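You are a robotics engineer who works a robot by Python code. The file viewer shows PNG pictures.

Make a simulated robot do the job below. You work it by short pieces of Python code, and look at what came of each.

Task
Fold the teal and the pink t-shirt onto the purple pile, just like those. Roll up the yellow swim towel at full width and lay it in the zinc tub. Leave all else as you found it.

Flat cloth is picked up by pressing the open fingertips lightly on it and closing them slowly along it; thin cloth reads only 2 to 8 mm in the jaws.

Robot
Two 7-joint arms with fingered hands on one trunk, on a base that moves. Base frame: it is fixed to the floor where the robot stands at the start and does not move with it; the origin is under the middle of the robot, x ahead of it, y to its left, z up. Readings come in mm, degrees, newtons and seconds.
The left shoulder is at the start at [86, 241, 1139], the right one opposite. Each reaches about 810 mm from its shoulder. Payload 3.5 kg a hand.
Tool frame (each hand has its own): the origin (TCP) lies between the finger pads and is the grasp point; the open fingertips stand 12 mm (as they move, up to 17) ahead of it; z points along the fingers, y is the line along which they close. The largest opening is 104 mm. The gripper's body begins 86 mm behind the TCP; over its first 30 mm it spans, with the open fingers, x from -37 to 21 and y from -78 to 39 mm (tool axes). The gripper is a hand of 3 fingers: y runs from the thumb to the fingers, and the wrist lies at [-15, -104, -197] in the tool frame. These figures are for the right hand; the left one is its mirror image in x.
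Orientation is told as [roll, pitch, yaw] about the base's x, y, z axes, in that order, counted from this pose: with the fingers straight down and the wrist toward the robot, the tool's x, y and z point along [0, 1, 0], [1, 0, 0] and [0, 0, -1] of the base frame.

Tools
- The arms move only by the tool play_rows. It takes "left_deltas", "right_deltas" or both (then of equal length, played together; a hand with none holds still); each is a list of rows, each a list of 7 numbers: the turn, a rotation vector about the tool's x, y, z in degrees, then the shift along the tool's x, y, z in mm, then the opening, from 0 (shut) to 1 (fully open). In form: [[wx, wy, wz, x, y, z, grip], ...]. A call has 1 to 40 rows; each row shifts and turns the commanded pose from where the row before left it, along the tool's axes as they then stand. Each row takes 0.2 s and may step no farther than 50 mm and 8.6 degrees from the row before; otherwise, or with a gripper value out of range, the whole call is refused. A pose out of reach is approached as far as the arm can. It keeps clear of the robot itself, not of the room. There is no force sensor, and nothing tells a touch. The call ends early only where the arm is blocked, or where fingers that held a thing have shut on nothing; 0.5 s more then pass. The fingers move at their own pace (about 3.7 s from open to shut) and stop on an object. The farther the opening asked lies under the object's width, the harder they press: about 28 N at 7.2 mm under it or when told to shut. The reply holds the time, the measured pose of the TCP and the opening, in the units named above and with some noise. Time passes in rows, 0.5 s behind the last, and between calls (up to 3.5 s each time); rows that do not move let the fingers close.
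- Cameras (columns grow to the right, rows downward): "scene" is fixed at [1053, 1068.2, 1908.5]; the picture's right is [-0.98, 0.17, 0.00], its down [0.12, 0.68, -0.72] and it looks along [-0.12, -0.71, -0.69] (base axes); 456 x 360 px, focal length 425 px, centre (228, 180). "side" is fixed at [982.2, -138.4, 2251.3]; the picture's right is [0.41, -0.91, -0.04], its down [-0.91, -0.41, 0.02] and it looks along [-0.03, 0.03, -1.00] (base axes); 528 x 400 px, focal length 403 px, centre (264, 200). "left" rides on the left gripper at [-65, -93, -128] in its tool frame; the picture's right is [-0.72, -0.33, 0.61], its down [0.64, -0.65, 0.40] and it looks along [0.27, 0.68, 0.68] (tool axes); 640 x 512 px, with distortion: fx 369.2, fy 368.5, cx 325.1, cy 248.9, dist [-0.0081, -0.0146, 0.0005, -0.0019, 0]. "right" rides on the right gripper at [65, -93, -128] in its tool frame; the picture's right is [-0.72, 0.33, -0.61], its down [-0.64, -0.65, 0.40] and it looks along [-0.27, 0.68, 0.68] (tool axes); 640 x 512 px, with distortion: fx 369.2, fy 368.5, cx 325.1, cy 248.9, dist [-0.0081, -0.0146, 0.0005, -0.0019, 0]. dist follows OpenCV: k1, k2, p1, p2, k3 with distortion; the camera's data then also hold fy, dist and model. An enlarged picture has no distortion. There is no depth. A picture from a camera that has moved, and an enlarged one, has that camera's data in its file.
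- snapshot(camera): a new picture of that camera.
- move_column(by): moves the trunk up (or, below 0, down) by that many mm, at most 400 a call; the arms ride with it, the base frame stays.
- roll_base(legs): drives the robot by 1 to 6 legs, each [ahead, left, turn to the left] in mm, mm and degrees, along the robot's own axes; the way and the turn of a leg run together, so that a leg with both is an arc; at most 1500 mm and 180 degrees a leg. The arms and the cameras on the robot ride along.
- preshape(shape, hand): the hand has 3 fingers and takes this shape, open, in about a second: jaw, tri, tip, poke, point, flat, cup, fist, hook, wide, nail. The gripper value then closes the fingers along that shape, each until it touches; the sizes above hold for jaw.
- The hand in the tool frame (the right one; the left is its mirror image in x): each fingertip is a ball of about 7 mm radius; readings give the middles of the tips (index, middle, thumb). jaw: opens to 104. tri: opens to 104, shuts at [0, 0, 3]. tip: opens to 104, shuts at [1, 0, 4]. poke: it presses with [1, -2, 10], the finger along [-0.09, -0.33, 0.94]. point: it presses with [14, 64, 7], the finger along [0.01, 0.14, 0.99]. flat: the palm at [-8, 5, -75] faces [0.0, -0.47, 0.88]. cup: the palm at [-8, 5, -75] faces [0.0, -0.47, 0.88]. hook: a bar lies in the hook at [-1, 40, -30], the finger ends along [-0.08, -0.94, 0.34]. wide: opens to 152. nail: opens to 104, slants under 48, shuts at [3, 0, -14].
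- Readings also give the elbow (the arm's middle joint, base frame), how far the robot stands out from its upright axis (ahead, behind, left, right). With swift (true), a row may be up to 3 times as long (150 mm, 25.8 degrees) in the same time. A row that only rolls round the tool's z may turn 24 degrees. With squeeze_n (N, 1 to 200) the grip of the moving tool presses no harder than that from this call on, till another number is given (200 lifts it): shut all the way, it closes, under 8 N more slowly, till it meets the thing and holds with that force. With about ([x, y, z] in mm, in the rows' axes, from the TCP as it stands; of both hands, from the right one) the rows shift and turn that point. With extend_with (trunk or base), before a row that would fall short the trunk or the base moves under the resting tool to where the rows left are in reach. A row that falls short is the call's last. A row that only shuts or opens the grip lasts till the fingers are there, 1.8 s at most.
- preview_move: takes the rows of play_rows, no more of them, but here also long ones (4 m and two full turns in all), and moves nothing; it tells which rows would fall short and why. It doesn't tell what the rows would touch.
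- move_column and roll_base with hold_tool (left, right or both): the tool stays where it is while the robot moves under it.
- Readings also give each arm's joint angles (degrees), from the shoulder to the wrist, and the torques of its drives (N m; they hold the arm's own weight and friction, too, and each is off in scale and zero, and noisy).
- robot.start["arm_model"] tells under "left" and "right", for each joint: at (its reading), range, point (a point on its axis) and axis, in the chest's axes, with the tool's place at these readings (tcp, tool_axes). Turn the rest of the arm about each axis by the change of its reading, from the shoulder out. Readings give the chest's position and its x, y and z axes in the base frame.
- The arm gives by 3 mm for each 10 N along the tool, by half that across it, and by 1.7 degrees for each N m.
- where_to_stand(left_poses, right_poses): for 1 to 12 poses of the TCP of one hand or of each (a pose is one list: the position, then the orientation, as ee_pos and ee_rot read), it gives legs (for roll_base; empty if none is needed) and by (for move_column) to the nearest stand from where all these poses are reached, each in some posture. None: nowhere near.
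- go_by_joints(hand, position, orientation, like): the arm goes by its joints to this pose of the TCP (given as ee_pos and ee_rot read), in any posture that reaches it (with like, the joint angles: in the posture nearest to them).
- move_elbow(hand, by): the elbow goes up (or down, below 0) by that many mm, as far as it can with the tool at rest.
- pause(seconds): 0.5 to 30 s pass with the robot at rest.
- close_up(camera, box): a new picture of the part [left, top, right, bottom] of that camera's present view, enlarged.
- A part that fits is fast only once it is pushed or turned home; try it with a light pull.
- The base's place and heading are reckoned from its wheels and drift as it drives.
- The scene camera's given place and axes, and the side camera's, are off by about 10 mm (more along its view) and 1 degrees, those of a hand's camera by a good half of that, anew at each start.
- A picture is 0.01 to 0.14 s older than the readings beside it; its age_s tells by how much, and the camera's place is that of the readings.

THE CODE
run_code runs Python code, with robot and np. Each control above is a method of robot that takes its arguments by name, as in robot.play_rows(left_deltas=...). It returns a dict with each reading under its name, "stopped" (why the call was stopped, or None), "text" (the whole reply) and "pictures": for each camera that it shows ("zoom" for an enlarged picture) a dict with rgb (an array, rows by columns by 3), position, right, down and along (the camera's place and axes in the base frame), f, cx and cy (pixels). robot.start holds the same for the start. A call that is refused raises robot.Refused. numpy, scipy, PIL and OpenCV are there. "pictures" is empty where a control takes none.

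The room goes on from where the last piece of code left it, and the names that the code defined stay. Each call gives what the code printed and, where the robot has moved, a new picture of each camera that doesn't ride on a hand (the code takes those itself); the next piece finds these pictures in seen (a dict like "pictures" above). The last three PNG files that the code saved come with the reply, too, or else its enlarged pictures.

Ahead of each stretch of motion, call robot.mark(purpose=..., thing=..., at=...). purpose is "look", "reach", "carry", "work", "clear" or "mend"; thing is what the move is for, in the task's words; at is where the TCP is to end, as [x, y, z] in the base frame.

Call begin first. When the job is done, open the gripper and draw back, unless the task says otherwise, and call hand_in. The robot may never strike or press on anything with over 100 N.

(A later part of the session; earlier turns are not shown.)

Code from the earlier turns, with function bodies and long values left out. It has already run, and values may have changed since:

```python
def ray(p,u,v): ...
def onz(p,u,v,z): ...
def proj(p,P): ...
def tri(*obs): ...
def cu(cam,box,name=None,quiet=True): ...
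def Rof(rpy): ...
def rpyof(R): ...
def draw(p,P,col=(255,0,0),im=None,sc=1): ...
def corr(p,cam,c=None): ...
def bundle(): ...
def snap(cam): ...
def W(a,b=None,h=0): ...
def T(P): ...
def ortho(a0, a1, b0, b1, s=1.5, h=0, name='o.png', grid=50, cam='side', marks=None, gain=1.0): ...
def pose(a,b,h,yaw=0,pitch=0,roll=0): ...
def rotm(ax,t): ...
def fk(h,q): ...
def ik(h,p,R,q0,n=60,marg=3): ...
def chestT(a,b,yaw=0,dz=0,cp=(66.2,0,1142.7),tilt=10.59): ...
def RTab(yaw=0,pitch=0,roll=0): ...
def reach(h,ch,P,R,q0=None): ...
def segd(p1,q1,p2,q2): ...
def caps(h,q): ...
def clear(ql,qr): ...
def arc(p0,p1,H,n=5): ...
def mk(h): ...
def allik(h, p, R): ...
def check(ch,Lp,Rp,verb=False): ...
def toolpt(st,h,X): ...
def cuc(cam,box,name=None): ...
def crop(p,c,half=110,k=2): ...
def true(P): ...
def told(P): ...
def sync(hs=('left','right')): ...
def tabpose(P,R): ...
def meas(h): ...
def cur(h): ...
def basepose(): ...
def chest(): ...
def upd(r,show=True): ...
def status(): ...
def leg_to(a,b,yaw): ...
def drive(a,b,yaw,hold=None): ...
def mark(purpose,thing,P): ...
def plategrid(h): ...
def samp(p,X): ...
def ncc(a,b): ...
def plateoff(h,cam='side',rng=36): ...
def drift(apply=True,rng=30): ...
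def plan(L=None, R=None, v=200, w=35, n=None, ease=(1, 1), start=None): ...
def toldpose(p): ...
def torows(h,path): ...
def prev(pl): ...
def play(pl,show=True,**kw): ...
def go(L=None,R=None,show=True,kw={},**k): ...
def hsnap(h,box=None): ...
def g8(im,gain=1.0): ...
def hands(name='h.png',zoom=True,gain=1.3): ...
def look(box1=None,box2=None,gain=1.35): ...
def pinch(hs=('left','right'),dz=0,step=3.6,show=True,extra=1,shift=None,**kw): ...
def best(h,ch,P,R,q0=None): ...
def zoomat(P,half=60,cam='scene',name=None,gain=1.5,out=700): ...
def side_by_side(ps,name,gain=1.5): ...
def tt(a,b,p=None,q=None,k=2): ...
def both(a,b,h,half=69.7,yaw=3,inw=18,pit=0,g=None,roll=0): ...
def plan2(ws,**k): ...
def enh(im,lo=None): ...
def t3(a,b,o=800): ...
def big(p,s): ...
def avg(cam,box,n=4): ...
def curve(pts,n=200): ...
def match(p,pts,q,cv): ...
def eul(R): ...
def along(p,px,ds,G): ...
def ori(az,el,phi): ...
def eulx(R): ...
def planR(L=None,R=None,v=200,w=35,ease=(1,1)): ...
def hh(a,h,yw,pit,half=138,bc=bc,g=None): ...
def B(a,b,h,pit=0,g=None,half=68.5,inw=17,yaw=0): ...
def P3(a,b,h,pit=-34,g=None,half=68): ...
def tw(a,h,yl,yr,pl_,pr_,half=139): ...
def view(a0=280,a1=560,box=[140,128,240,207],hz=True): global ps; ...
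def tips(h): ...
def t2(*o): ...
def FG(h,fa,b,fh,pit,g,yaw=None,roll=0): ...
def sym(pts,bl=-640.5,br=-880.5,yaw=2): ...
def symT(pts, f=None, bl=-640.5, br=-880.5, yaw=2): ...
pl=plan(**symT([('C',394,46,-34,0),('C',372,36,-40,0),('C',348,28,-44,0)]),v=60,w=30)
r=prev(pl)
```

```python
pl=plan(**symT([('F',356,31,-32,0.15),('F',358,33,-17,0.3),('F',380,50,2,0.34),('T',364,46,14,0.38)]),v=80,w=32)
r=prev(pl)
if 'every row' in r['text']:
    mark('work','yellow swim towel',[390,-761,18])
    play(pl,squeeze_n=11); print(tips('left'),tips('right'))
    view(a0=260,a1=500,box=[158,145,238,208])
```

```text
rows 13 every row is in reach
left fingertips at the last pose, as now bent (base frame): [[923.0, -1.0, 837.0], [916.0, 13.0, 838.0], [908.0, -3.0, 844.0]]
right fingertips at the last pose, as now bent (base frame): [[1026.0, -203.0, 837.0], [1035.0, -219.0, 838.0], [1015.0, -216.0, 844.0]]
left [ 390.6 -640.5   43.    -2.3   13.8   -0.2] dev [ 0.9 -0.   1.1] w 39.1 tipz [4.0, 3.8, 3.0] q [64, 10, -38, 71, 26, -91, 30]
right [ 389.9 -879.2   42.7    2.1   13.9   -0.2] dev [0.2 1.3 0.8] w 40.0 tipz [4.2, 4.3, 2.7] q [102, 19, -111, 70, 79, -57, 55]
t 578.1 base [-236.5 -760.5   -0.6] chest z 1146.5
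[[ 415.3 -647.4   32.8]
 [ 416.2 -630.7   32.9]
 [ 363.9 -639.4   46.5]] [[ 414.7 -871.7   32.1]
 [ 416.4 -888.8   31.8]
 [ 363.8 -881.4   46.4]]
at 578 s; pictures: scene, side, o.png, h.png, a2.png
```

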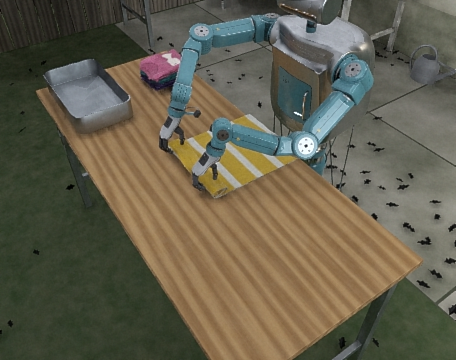

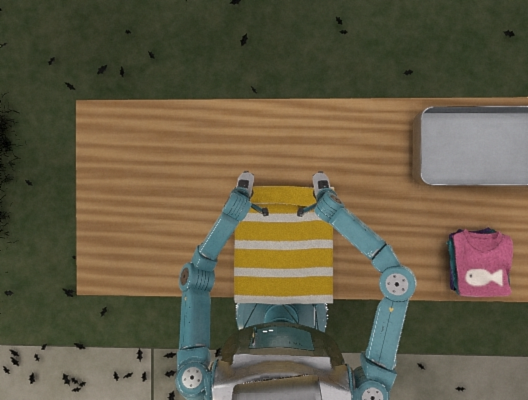

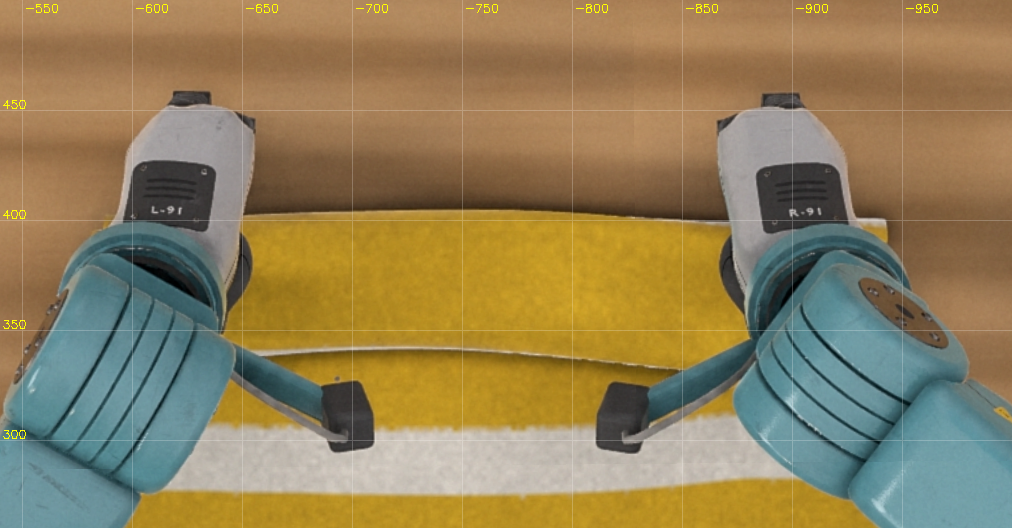

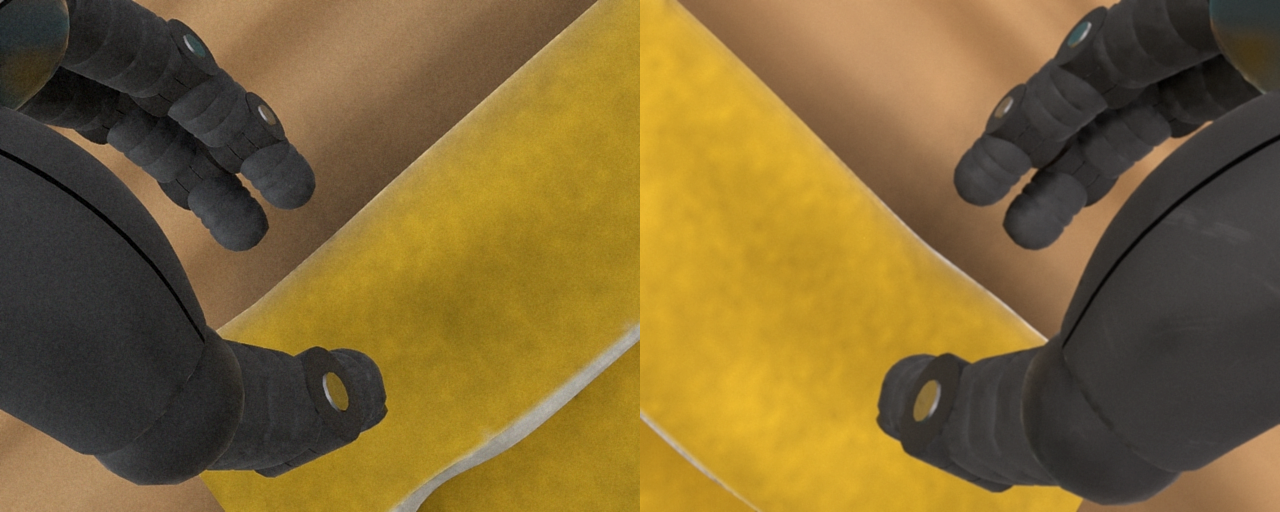

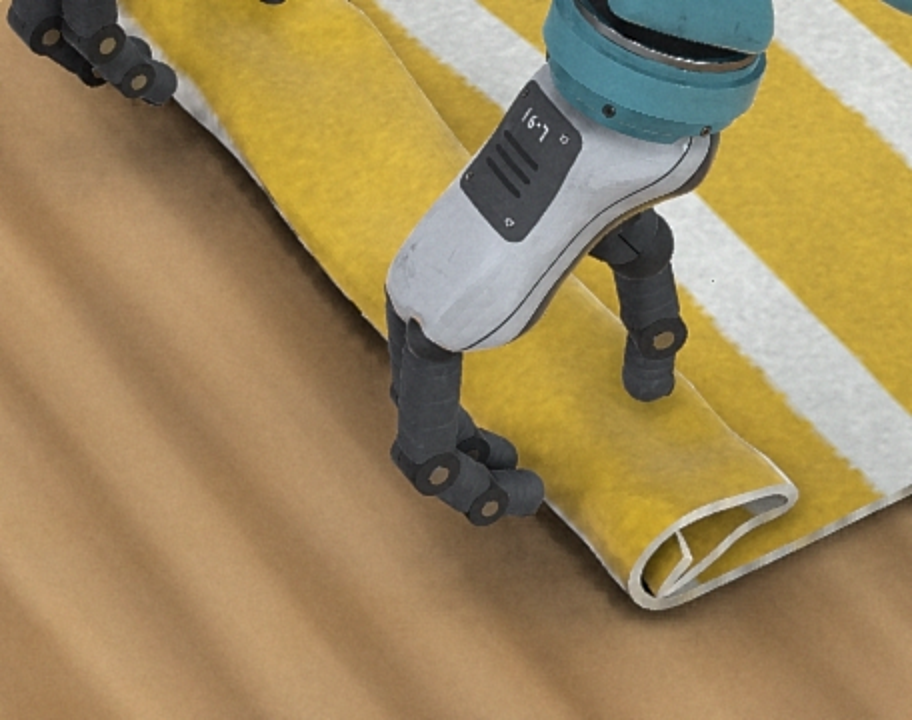

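```python
pl=plan(**symT([('T',(363,361),30,12.5,0.38),('T',(363,361),18.4,11,0.38)]),v=60,w=30)
r=prev(pl)
if 'every row' in r['text']:
    play(pl,squeeze_n=11); print(tips('left'),tips('right'))
    pl=plan(**symT([('T',(363,361),17.8,13.5,0.22),('T',(365,363),17.6,9,0.12),('T',(366,364),17.6,1,0.0)]),v=40,w=20,n=11)
    r=prev(pl)
    if 'every row' in r['text']:
        play(pl,squeeze_n=11); print(tips('left'),tips('right'))
    view(a0=260,a1=500,box=[158,145,238,208])
```

```text
rows 5 every row is in reach
left fingertips at the last pose, as now bent (base frame): [[938.0, 5.0, 808.0], [931.0, 21.0, 808.0], [888.0, -12.0, 819.0]]
right fingertips at the last pose, as now bent (base frame): [[1038.0, -197.0, 808.0], [1046.0, -212.0, 808.0], [995.0, -229.0, 819.0]]
left [ 389.7 -641.    17.2   -2.    11.    -0.1] dev [ 0.9 -0.5  1.6] w 39.3 tipz [4.0, 3.8, 3.0] q [60, 10, -39, 73, 23, -86, 31]
right [ 388.  -879.6   16.3    2.1   11.    -0.1] dev [1.2 0.9 0.7] w 40.3 tipz [4.2, 4.3, 3.1] q [100, 20, -113, 72, 73, -53, 61]
t 579.6 base [-236.5 -760.5   -0.6] chest z 1146.6
[[ 414.9 -647.7    8.2]
 [ 415.7 -631.1    8.3]
 [ 362.8 -639.9   19.4]] [[ 413.3 -872.     7. ]
 [ 415.  -889.2    6.8]
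 [ 360.  -880.4   18.6]]
rows 11 every row is in reach
left fingertips at the last pose, as now bent (base frame): [[923.0, -3.0, 817.0], [916.0, 13.0, 817.0], [872.0, -20.0, 819.0]]
right fingertips at the last pose, as now bent (base frame): [[1023.0, -205.0, 817.0], [1031.0, -219.0, 817.0], [978.0, -236.0, 818.0]]
left [ 372.  -640.5   21.1   -2.     1.1   -0.1] dev [ 1.  -0.   1.4] w 17.6 tipz [2.7, 2.7, 0.5] q [52, 15, -40, 90, 16, -84, 37]
right [ 370.4 -879.6   21.8    2.1    1.1   -0.1] dev [1.4 0.9 2.1] w 14.6 tipz [4.4, 3.6, 1.0] q [103, 26, -116, 89, 52, -52, 82]
t 582.5 base [-236.5 -760.5   -0.6] chest z 1145.5
[[ 384.6 -647.    18.2]
 [ 386.7 -630.1   18.1]
 [ 362.2 -641.    20.8]] [[ 384.1 -872.8   17.1]
 [ 384.6 -889.9   18. ]
 [ 360.5 -878.6   21. ]]
at 582 s; pictures: scene, side, o.png, h.png, a2.png
```

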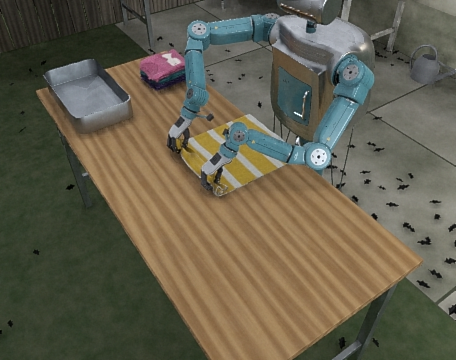

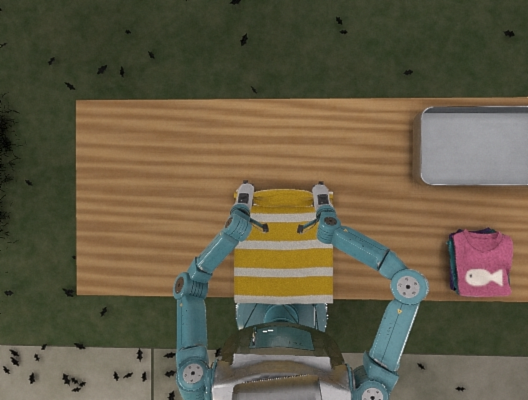

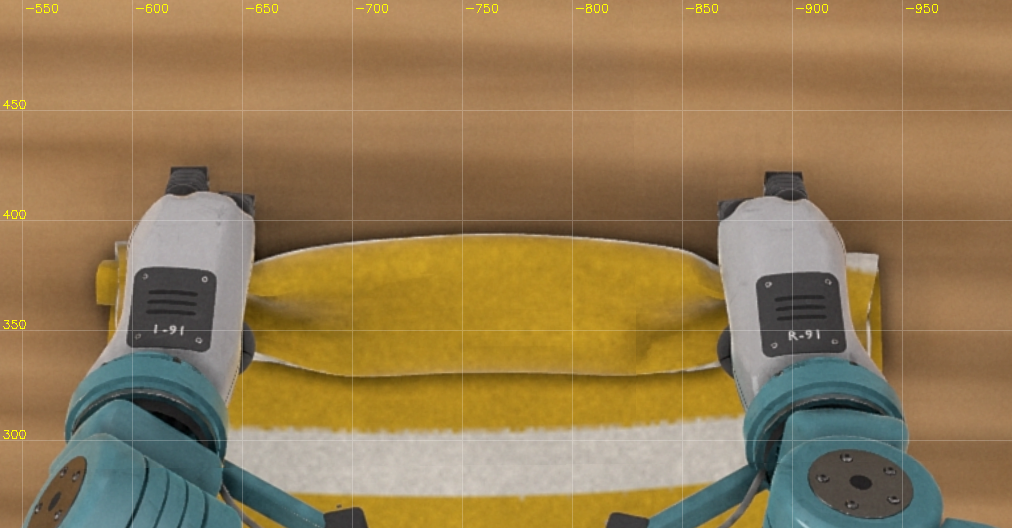

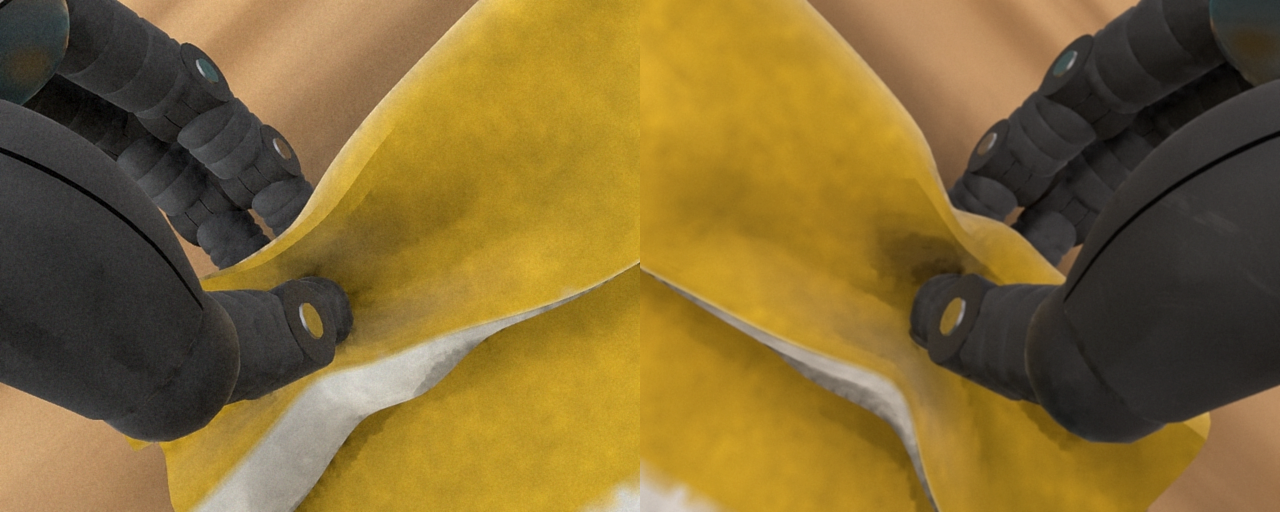

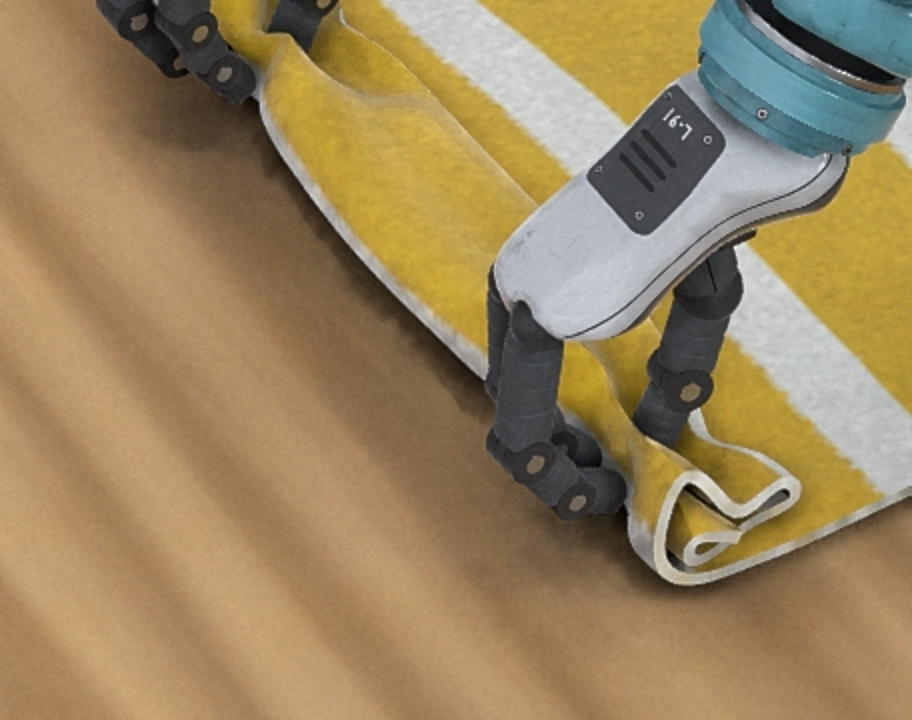

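```python
pl=plan(**symT([('C',400,30,-4,0),('C',462,37,-12,0),('C',451,52,-19,0),('C',418,57,-28,0)]),v=85,w=30)
r=prev(pl)
if 'every row' in r['text']:
    mark('work','yellow swim towel',[350,-761,31])
    play(pl,squeeze_n=11); print(tips('left'),tips('right'))
    view(a0=-20,a1=500,box=[152,143,232,206])
```

```text
rows 11 every row is in reach
left fingertips at the last pose, as now bent (base frame): [[953.0, 13.0, 862.0], [946.0, 29.0, 862.0], [931.0, 8.0, 853.0]]
right fingertips at the last pose, as now bent (base frame): [[1056.0, -188.0, 861.0], [1064.0, -203.0, 861.0], [1038.0, -204.0, 853.0]]
left [ 418.9 -640.4   58.2   -2.1  -27.9    0.1] dev [0.9 0.1 1.2] w 14.1 tipz [3.9, 3.6, 1.2] q [44, 18, -41, 97, -8, -61, 47]
right [ 418.5 -879.7   57.9    2.   -28.1    0.1] dev [0.5 0.8 0.9] w 13.4 tipz [3.5, 3.6, 2.1] q [96, 29, -115, 96, 8, -60, 107]
t 585.1 base [-236.5 -760.5   -0.6] chest z 1145.3
[[ 432.2 -645.9   60.9]
 [ 433.5 -629.4   61.7]
 [ 411.8 -641.1   53.1]] [[ 431.3 -872.4   60.9]
 [ 432.9 -890.    61.3]
 [ 411.9 -878.7   52. ]]
at 585 s; pictures: scene, side, o.png, h.png, a2.png
```

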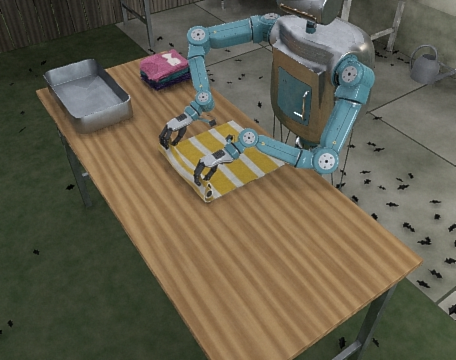

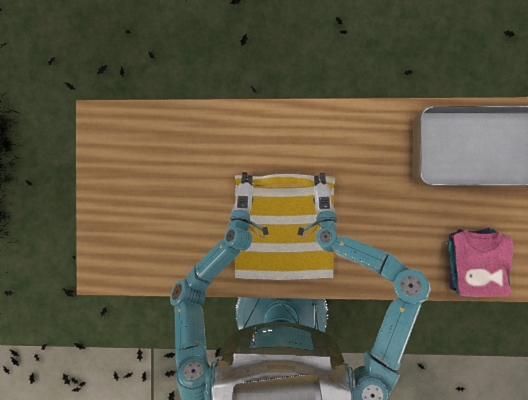

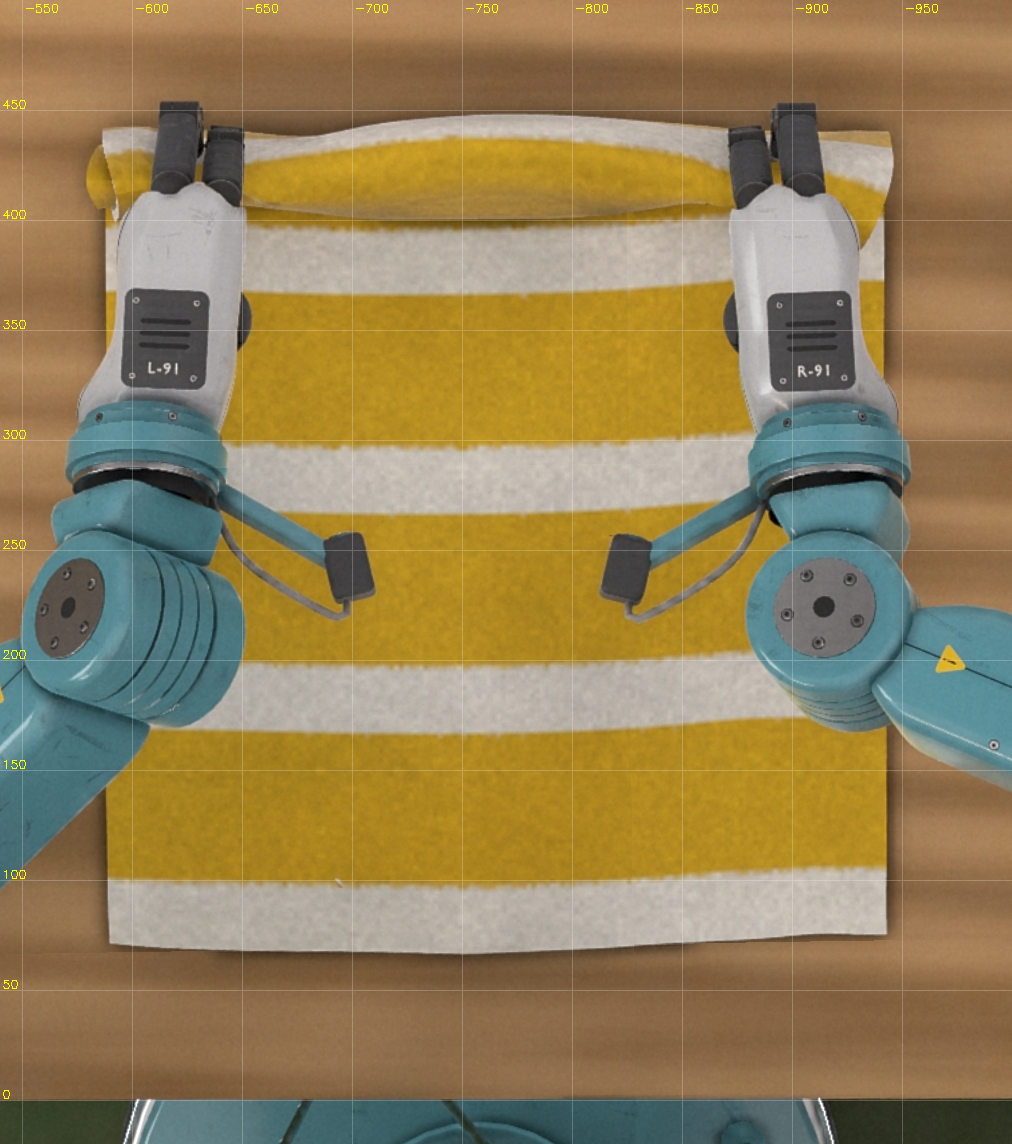

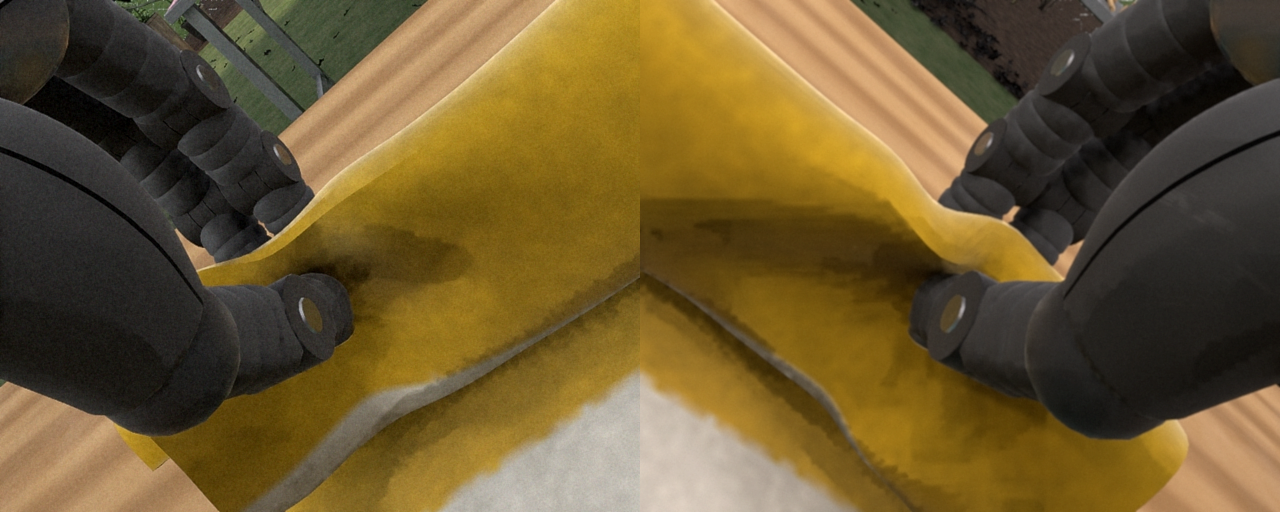

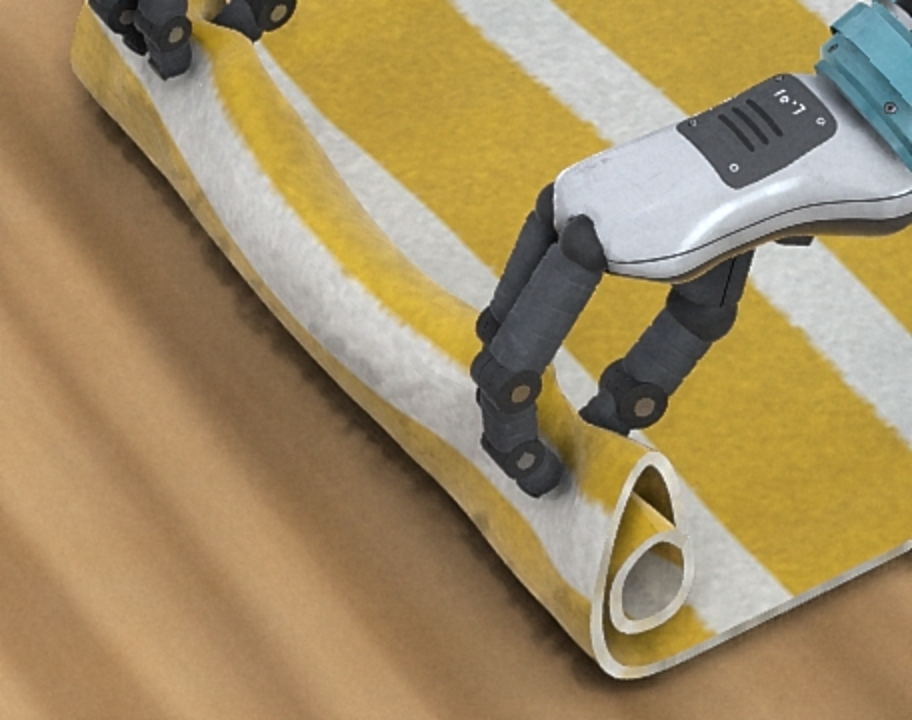

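```python
pl=plan(**symT([('C',412,45,-33,0),('C',386,39,-39,0),('C',362,31,-44,0)]),v=60,w=30)
r=prev(pl)
if 'every row' in r['text']:
    play(pl,squeeze_n=11); print(tips('left'),tips('right'))
    view(a0=260,a1=500,box=[156,145,236,208])
```

```text
rows 8 every row is in reach
left fingertips at the last pose, as now bent (base frame): [[901.0, -12.0, 839.0], [895.0, 3.0, 839.0], [884.0, -16.0, 826.0]]
right fingertips at the last pose, as now bent (base frame): [[1004.0, -214.0, 838.0], [1013.0, -229.0, 839.0], [991.0, -227.0, 825.0]]
left [ 363.  -640.6   32.2   -1.9  -44.    -0.2] dev [ 1.  -0.1  1.2] w 14.4 tipz [3.9, 3.6, 1.2] q [25, 20, -41, 105, -40, -48, 64]
right [ 362.8 -879.3   31.2    2.2  -44.2   -0.3] dev [0.8 1.2 0.2] w 13.4 tipz [3.5, 3.6, 2.3] q [84, 30, -119, 104, -22, -79, 120]
t 587.3 base [-236.5 -760.5   -0.6] chest z 1146.3
[[ 375.  -646.    38.6]
 [ 376.1 -629.4   39.4]
 [ 357.6 -641.3   25.4]] [[ 374.2 -872.1   37.7]
 [ 375.7 -889.7   38.4]
 [ 358.2 -877.4   23.6]]
at 588 s; pictures: scene, side, o.png, h.png, a2.png
```

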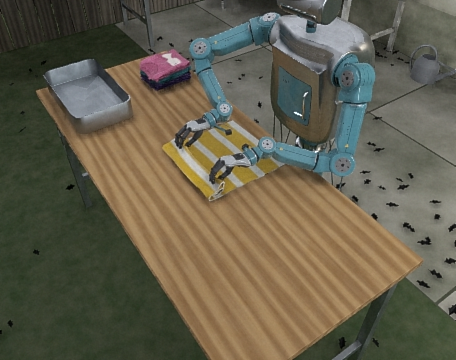

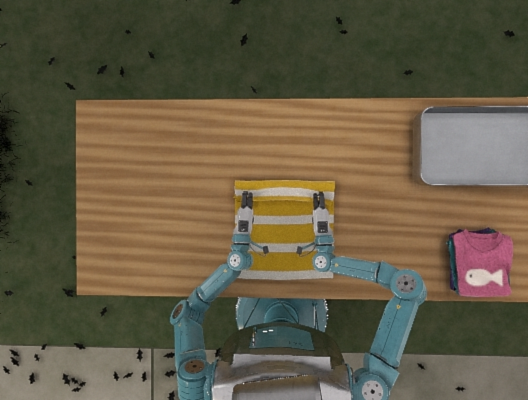

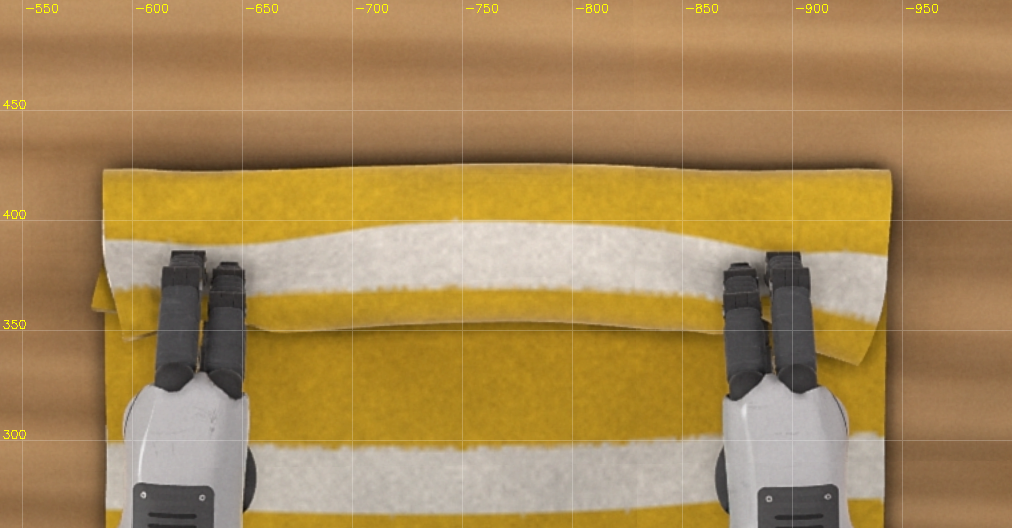

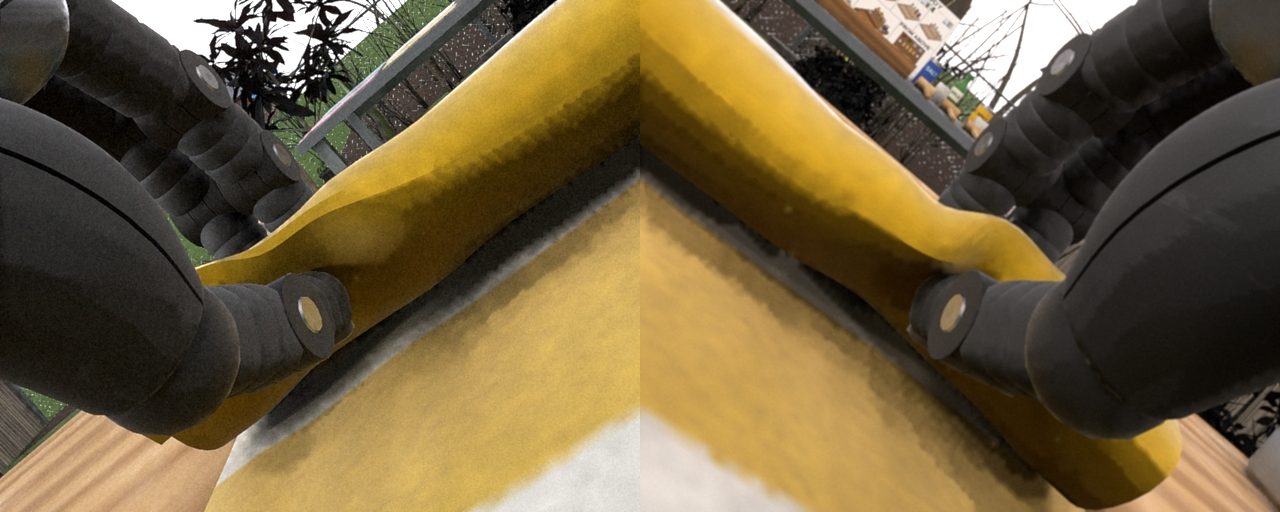

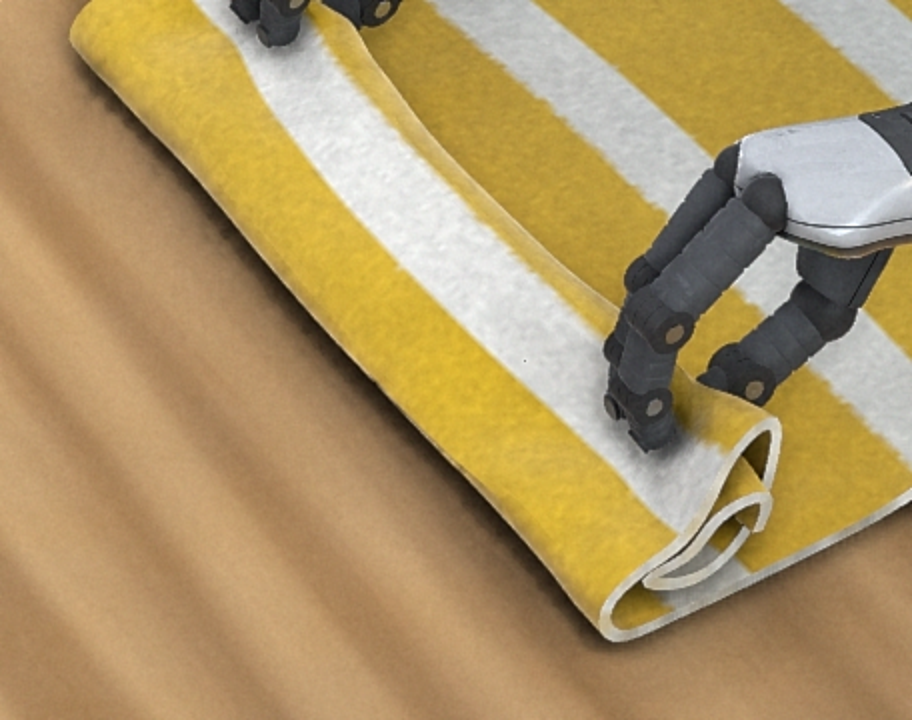

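```python
pl=plan(**symT([('C',380,58,-37,0),('C',408,78,-28,0),('C',448,74,-20,0),('C',474,58,-15,0)]),v=80,w=30)
r=prev(pl)
if 'every row' in r['text']:
    mark('work','yellow swim towel',[474,-761,58])
    play(pl,squeeze_n=11); print(tips('left'),tips('right'))
    view(a0=260,a1=540,box=[145,140,225,203])
```

```text
rows 11 every row is in reach
left fingertips at the last pose, as now bent (base frame): [[1003.0, 39.0, 859.0], [997.0, 54.0, 859.0], [981.0, 34.0, 856.0]]
right fingertips at the last pose, as now bent (base frame): [[1105.0, -163.0, 859.0], [1114.0, -178.0, 859.0], [1088.0, -177.0, 855.0]]
left [ 475.2 -641.    58.8   -2.   -15.     0.1] dev [ 1.2 -0.5  0.8] w 13.9 tipz [3.6, 3.5, 1.8] q [59, 11, -39, 74, 8, -64, 35]
right [ 475.3 -880.3   58.4    1.9  -14.9    0. ] dev [1.3 0.2 0.4] w 13.2 tipz [2.8, 3.1, 2.3] q [100, 20, -114, 72, 39, -44, 84]
t 590.1 base [-236.5 -760.5   -0.6] chest z 1145.3
[[ 486.8 -646.3   58.2]
 [ 488.1 -631.3   58.6]
 [ 465.3 -642.7   54.3]] [[ 487.  -873.6   58.7]
 [ 489.  -890.8   58.7]
 [ 465.8 -880.8   53.5]]
at 590 s; pictures: scene, side, o.png, h.png, a2.png
```

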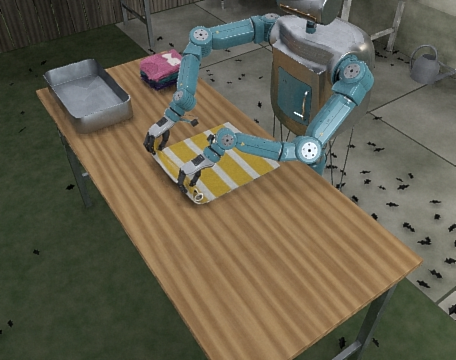

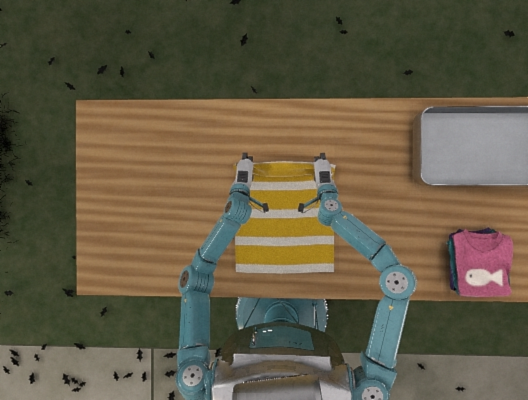

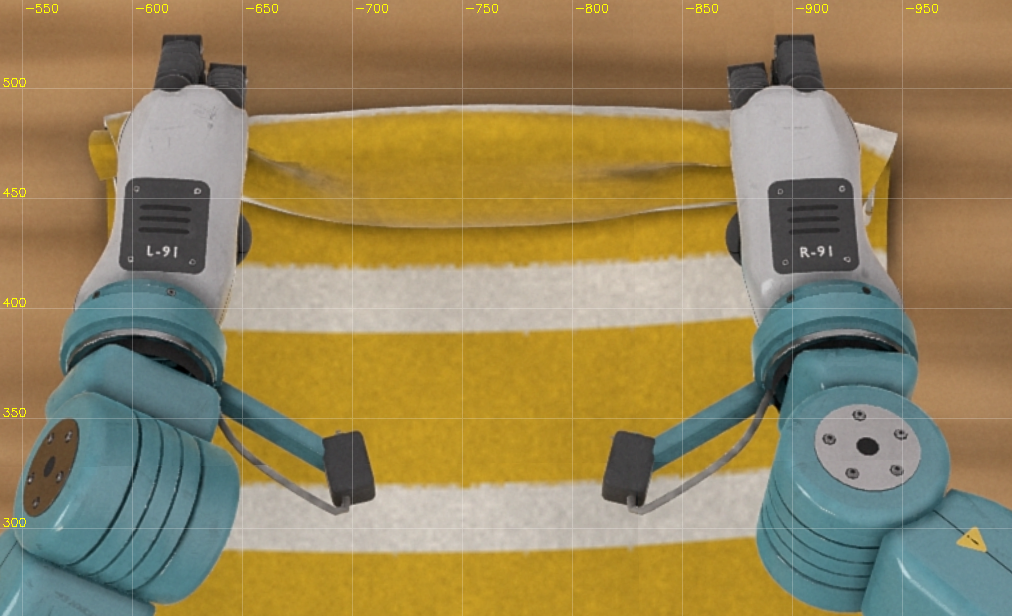

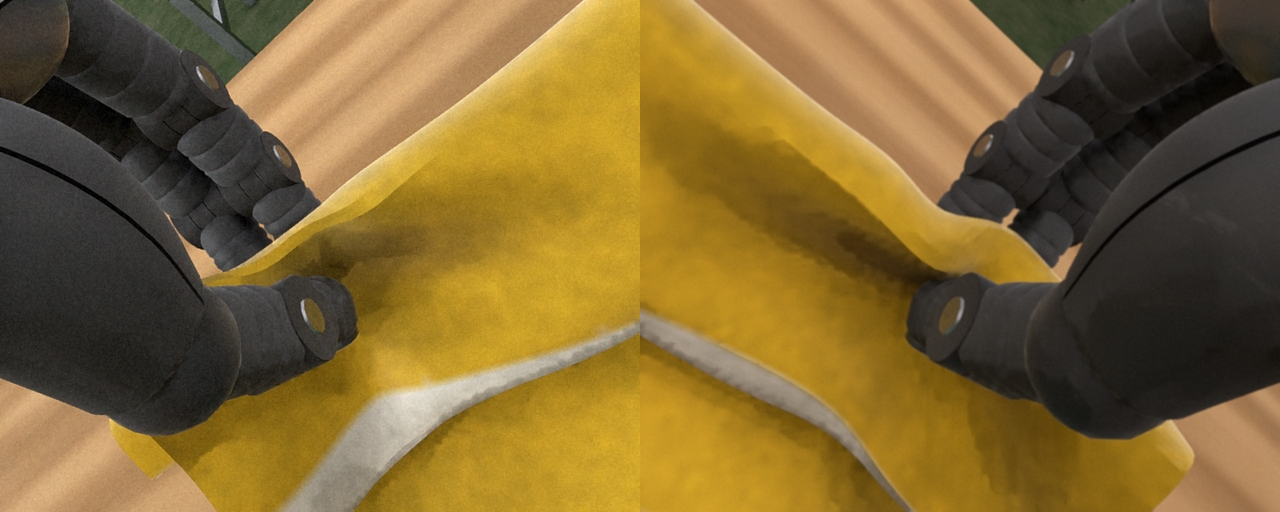

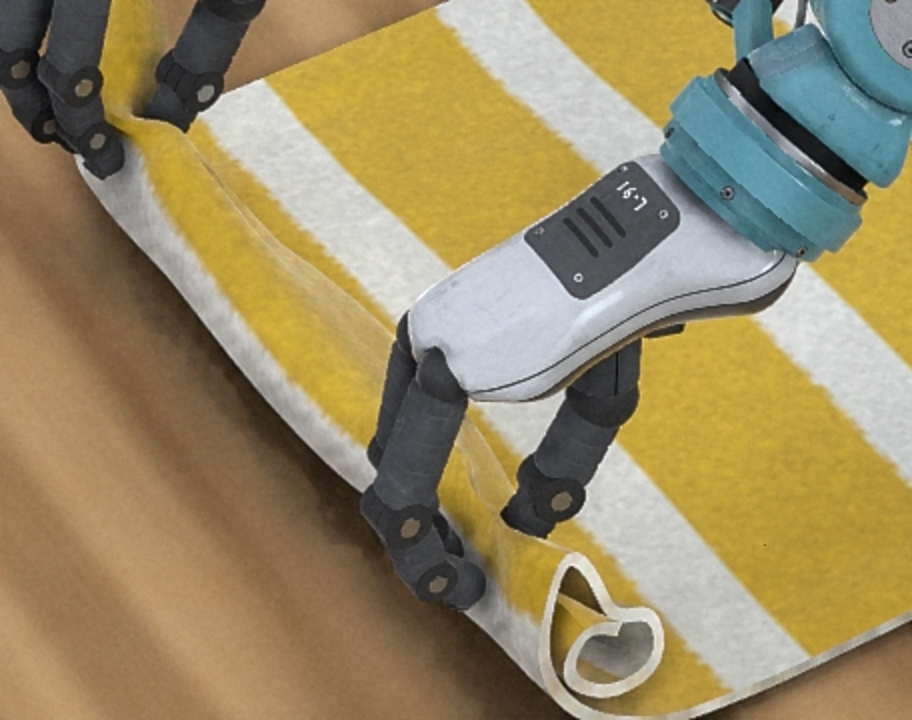

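```python
pl=plan(**symT([('C',470,45,-20,0),('C',450,39,-29,0),('C',425,34,-38,0),('C',403,29,-44,0)]),v=60,w=30)
r=prev(pl)
if 'every row' in r['text']:
    mark('work','yellow swim towel',[403,-761,29])
    play(pl,squeeze_n=11); print(tips('left'),tips('right'))
    view(a0=260,a1=540,box=[150,143,230,206])
```

```text
rows 9 every row is in reach
left fingertips at the last pose, as now bent (base frame): [[937.0, 6.0, 837.0], [931.0, 21.0, 837.0], [921.0, 2.0, 822.0]]
right fingertips at the last pose, as now bent (base frame): [[1040.0, -197.0, 836.0], [1048.0, -211.0, 837.0], [1028.0, -209.0, 822.0]]
left [ 404.2 -640.4   29.5   -1.8  -44.1   -0.4] dev [1.2 0.1 0.5] w 14.3 tipz [4.4, 3.2, 1.8] q [30, 16, -37, 96, -38, -42, 62]
right [ 404.  -879.3   29.3    2.   -44.    -0.1] dev [1.  1.2 0.3] w 13.3 tipz [2.5, 4.4, 1.7] q [84, 28, -115, 95, -21, -71, 119]
t 592.2 base [-236.5 -760.5   -0.6] chest z 1145.7
[[ 416.3 -645.5   35.3]
 [ 416.4 -630.1   36.5]
 [ 398.5 -642.3   21.5]] [[ 414.6 -872.5   36.2]
 [ 417.5 -890.1   35.8]
 [ 398.3 -878.4   21.4]]
at 592 s; pictures: scene, side, o.png, h.png, a2.png
```

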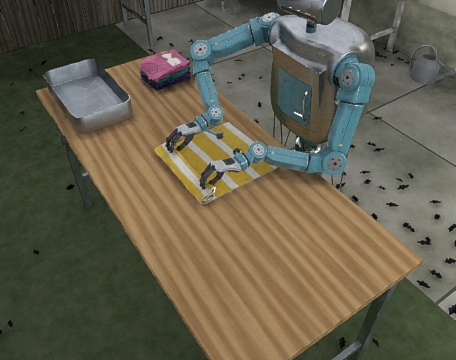

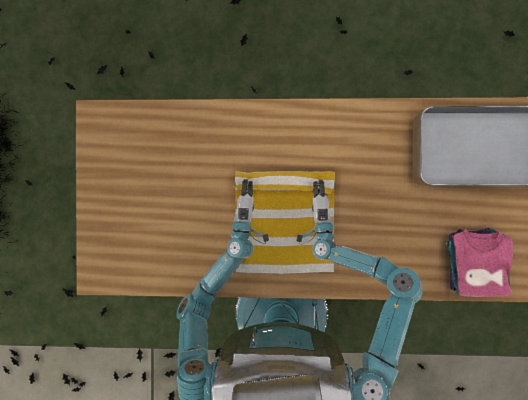

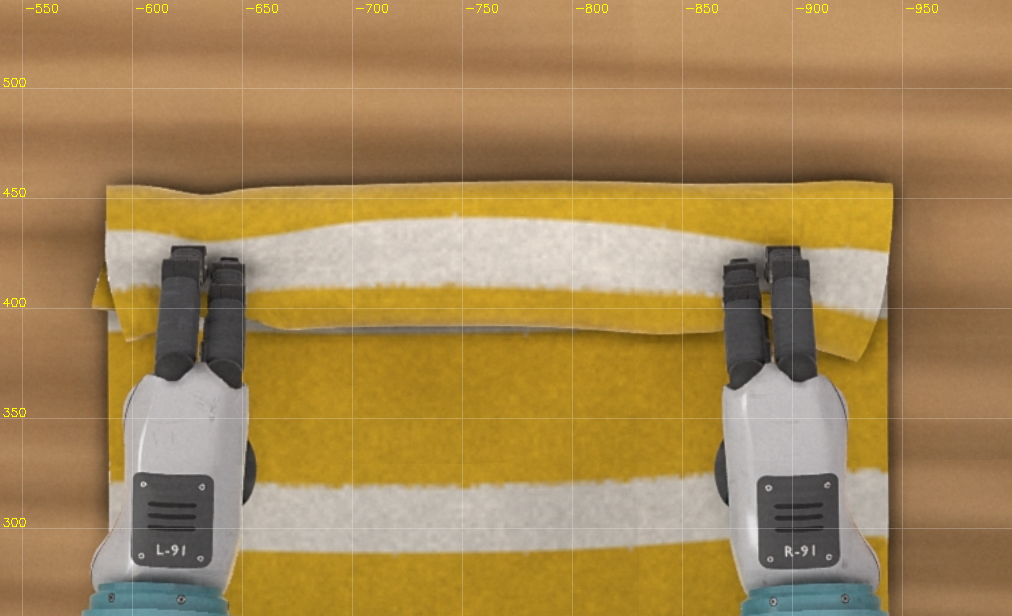

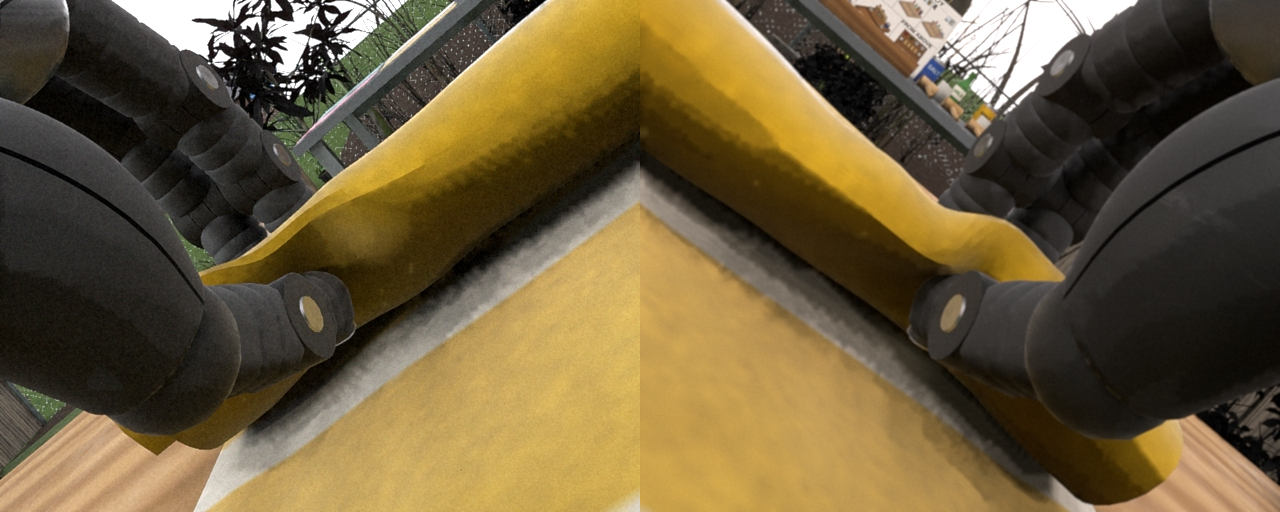

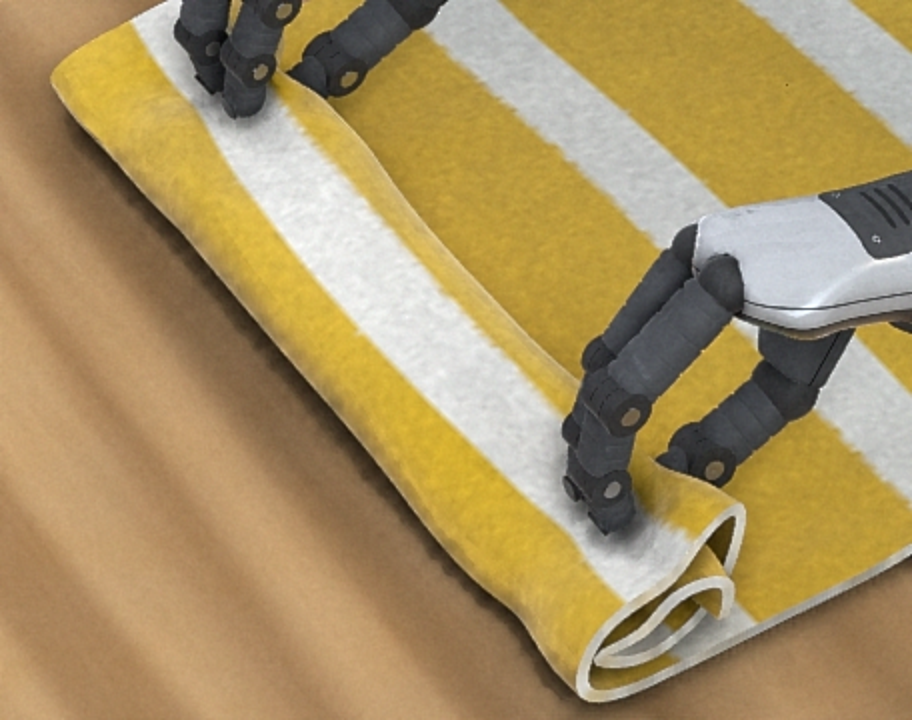

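```python
pl=plan(**symT([('F',413,34,-31,0.22),('F',413,37,-17,0.36),('F',436,58,2,0.38),('T',418,52,12,0.42)]),v=80,w=32)
r=prev(pl)
if 'every row' in r['text']:
    mark('work','yellow swim towel',[445,-761,20])
    play(pl,squeeze_n=11); print(tips('left'),tips('right'))
    view(a0=260,a1=540,box=[150,143,230,206])
```

```text
rows 15 every row is in reach
left fingertips at the last pose, as now bent (base frame): [[976.0, 26.0, 843.0], [970.0, 41.0, 843.0], [956.0, 20.0, 851.0]]
right fingertips at the last pose, as now bent (base frame): [[1079.0, -176.0, 844.0], [1088.0, -191.0, 843.0], [1063.0, -192.0, 849.0]]
left [ 447.  -640.5   48.8   -2.2   11.9   -0. ] dev [ 1.1 -0.   0.5] w 43.1 tipz [4.0, 4.7, 2.9] q [73, 2, -34, 48, 23, -80, 22]
right [ 446.6 -878.7   48.4    2.1   12.2    0. ] dev [0.6 1.8 0.1] w 43.5 tipz [3.2, 3.9, 2.9] q [98, 10, -105, 46, 83, -57, 39]
t 595.7 base [-236.5 -760.5   -0.6] chest z 1145.1
[[ 472.7 -648.    39.3]
 [ 474.2 -630.3   38.4]
 [ 418.4 -638.9   51.9]] [[ 473.8 -871.6   39.2]
 [ 474.7 -889.    38.4]
 [ 416.9 -881.2   51.9]]
at 596 s; pictures: scene, side, o.png, h.png, a2.png
```

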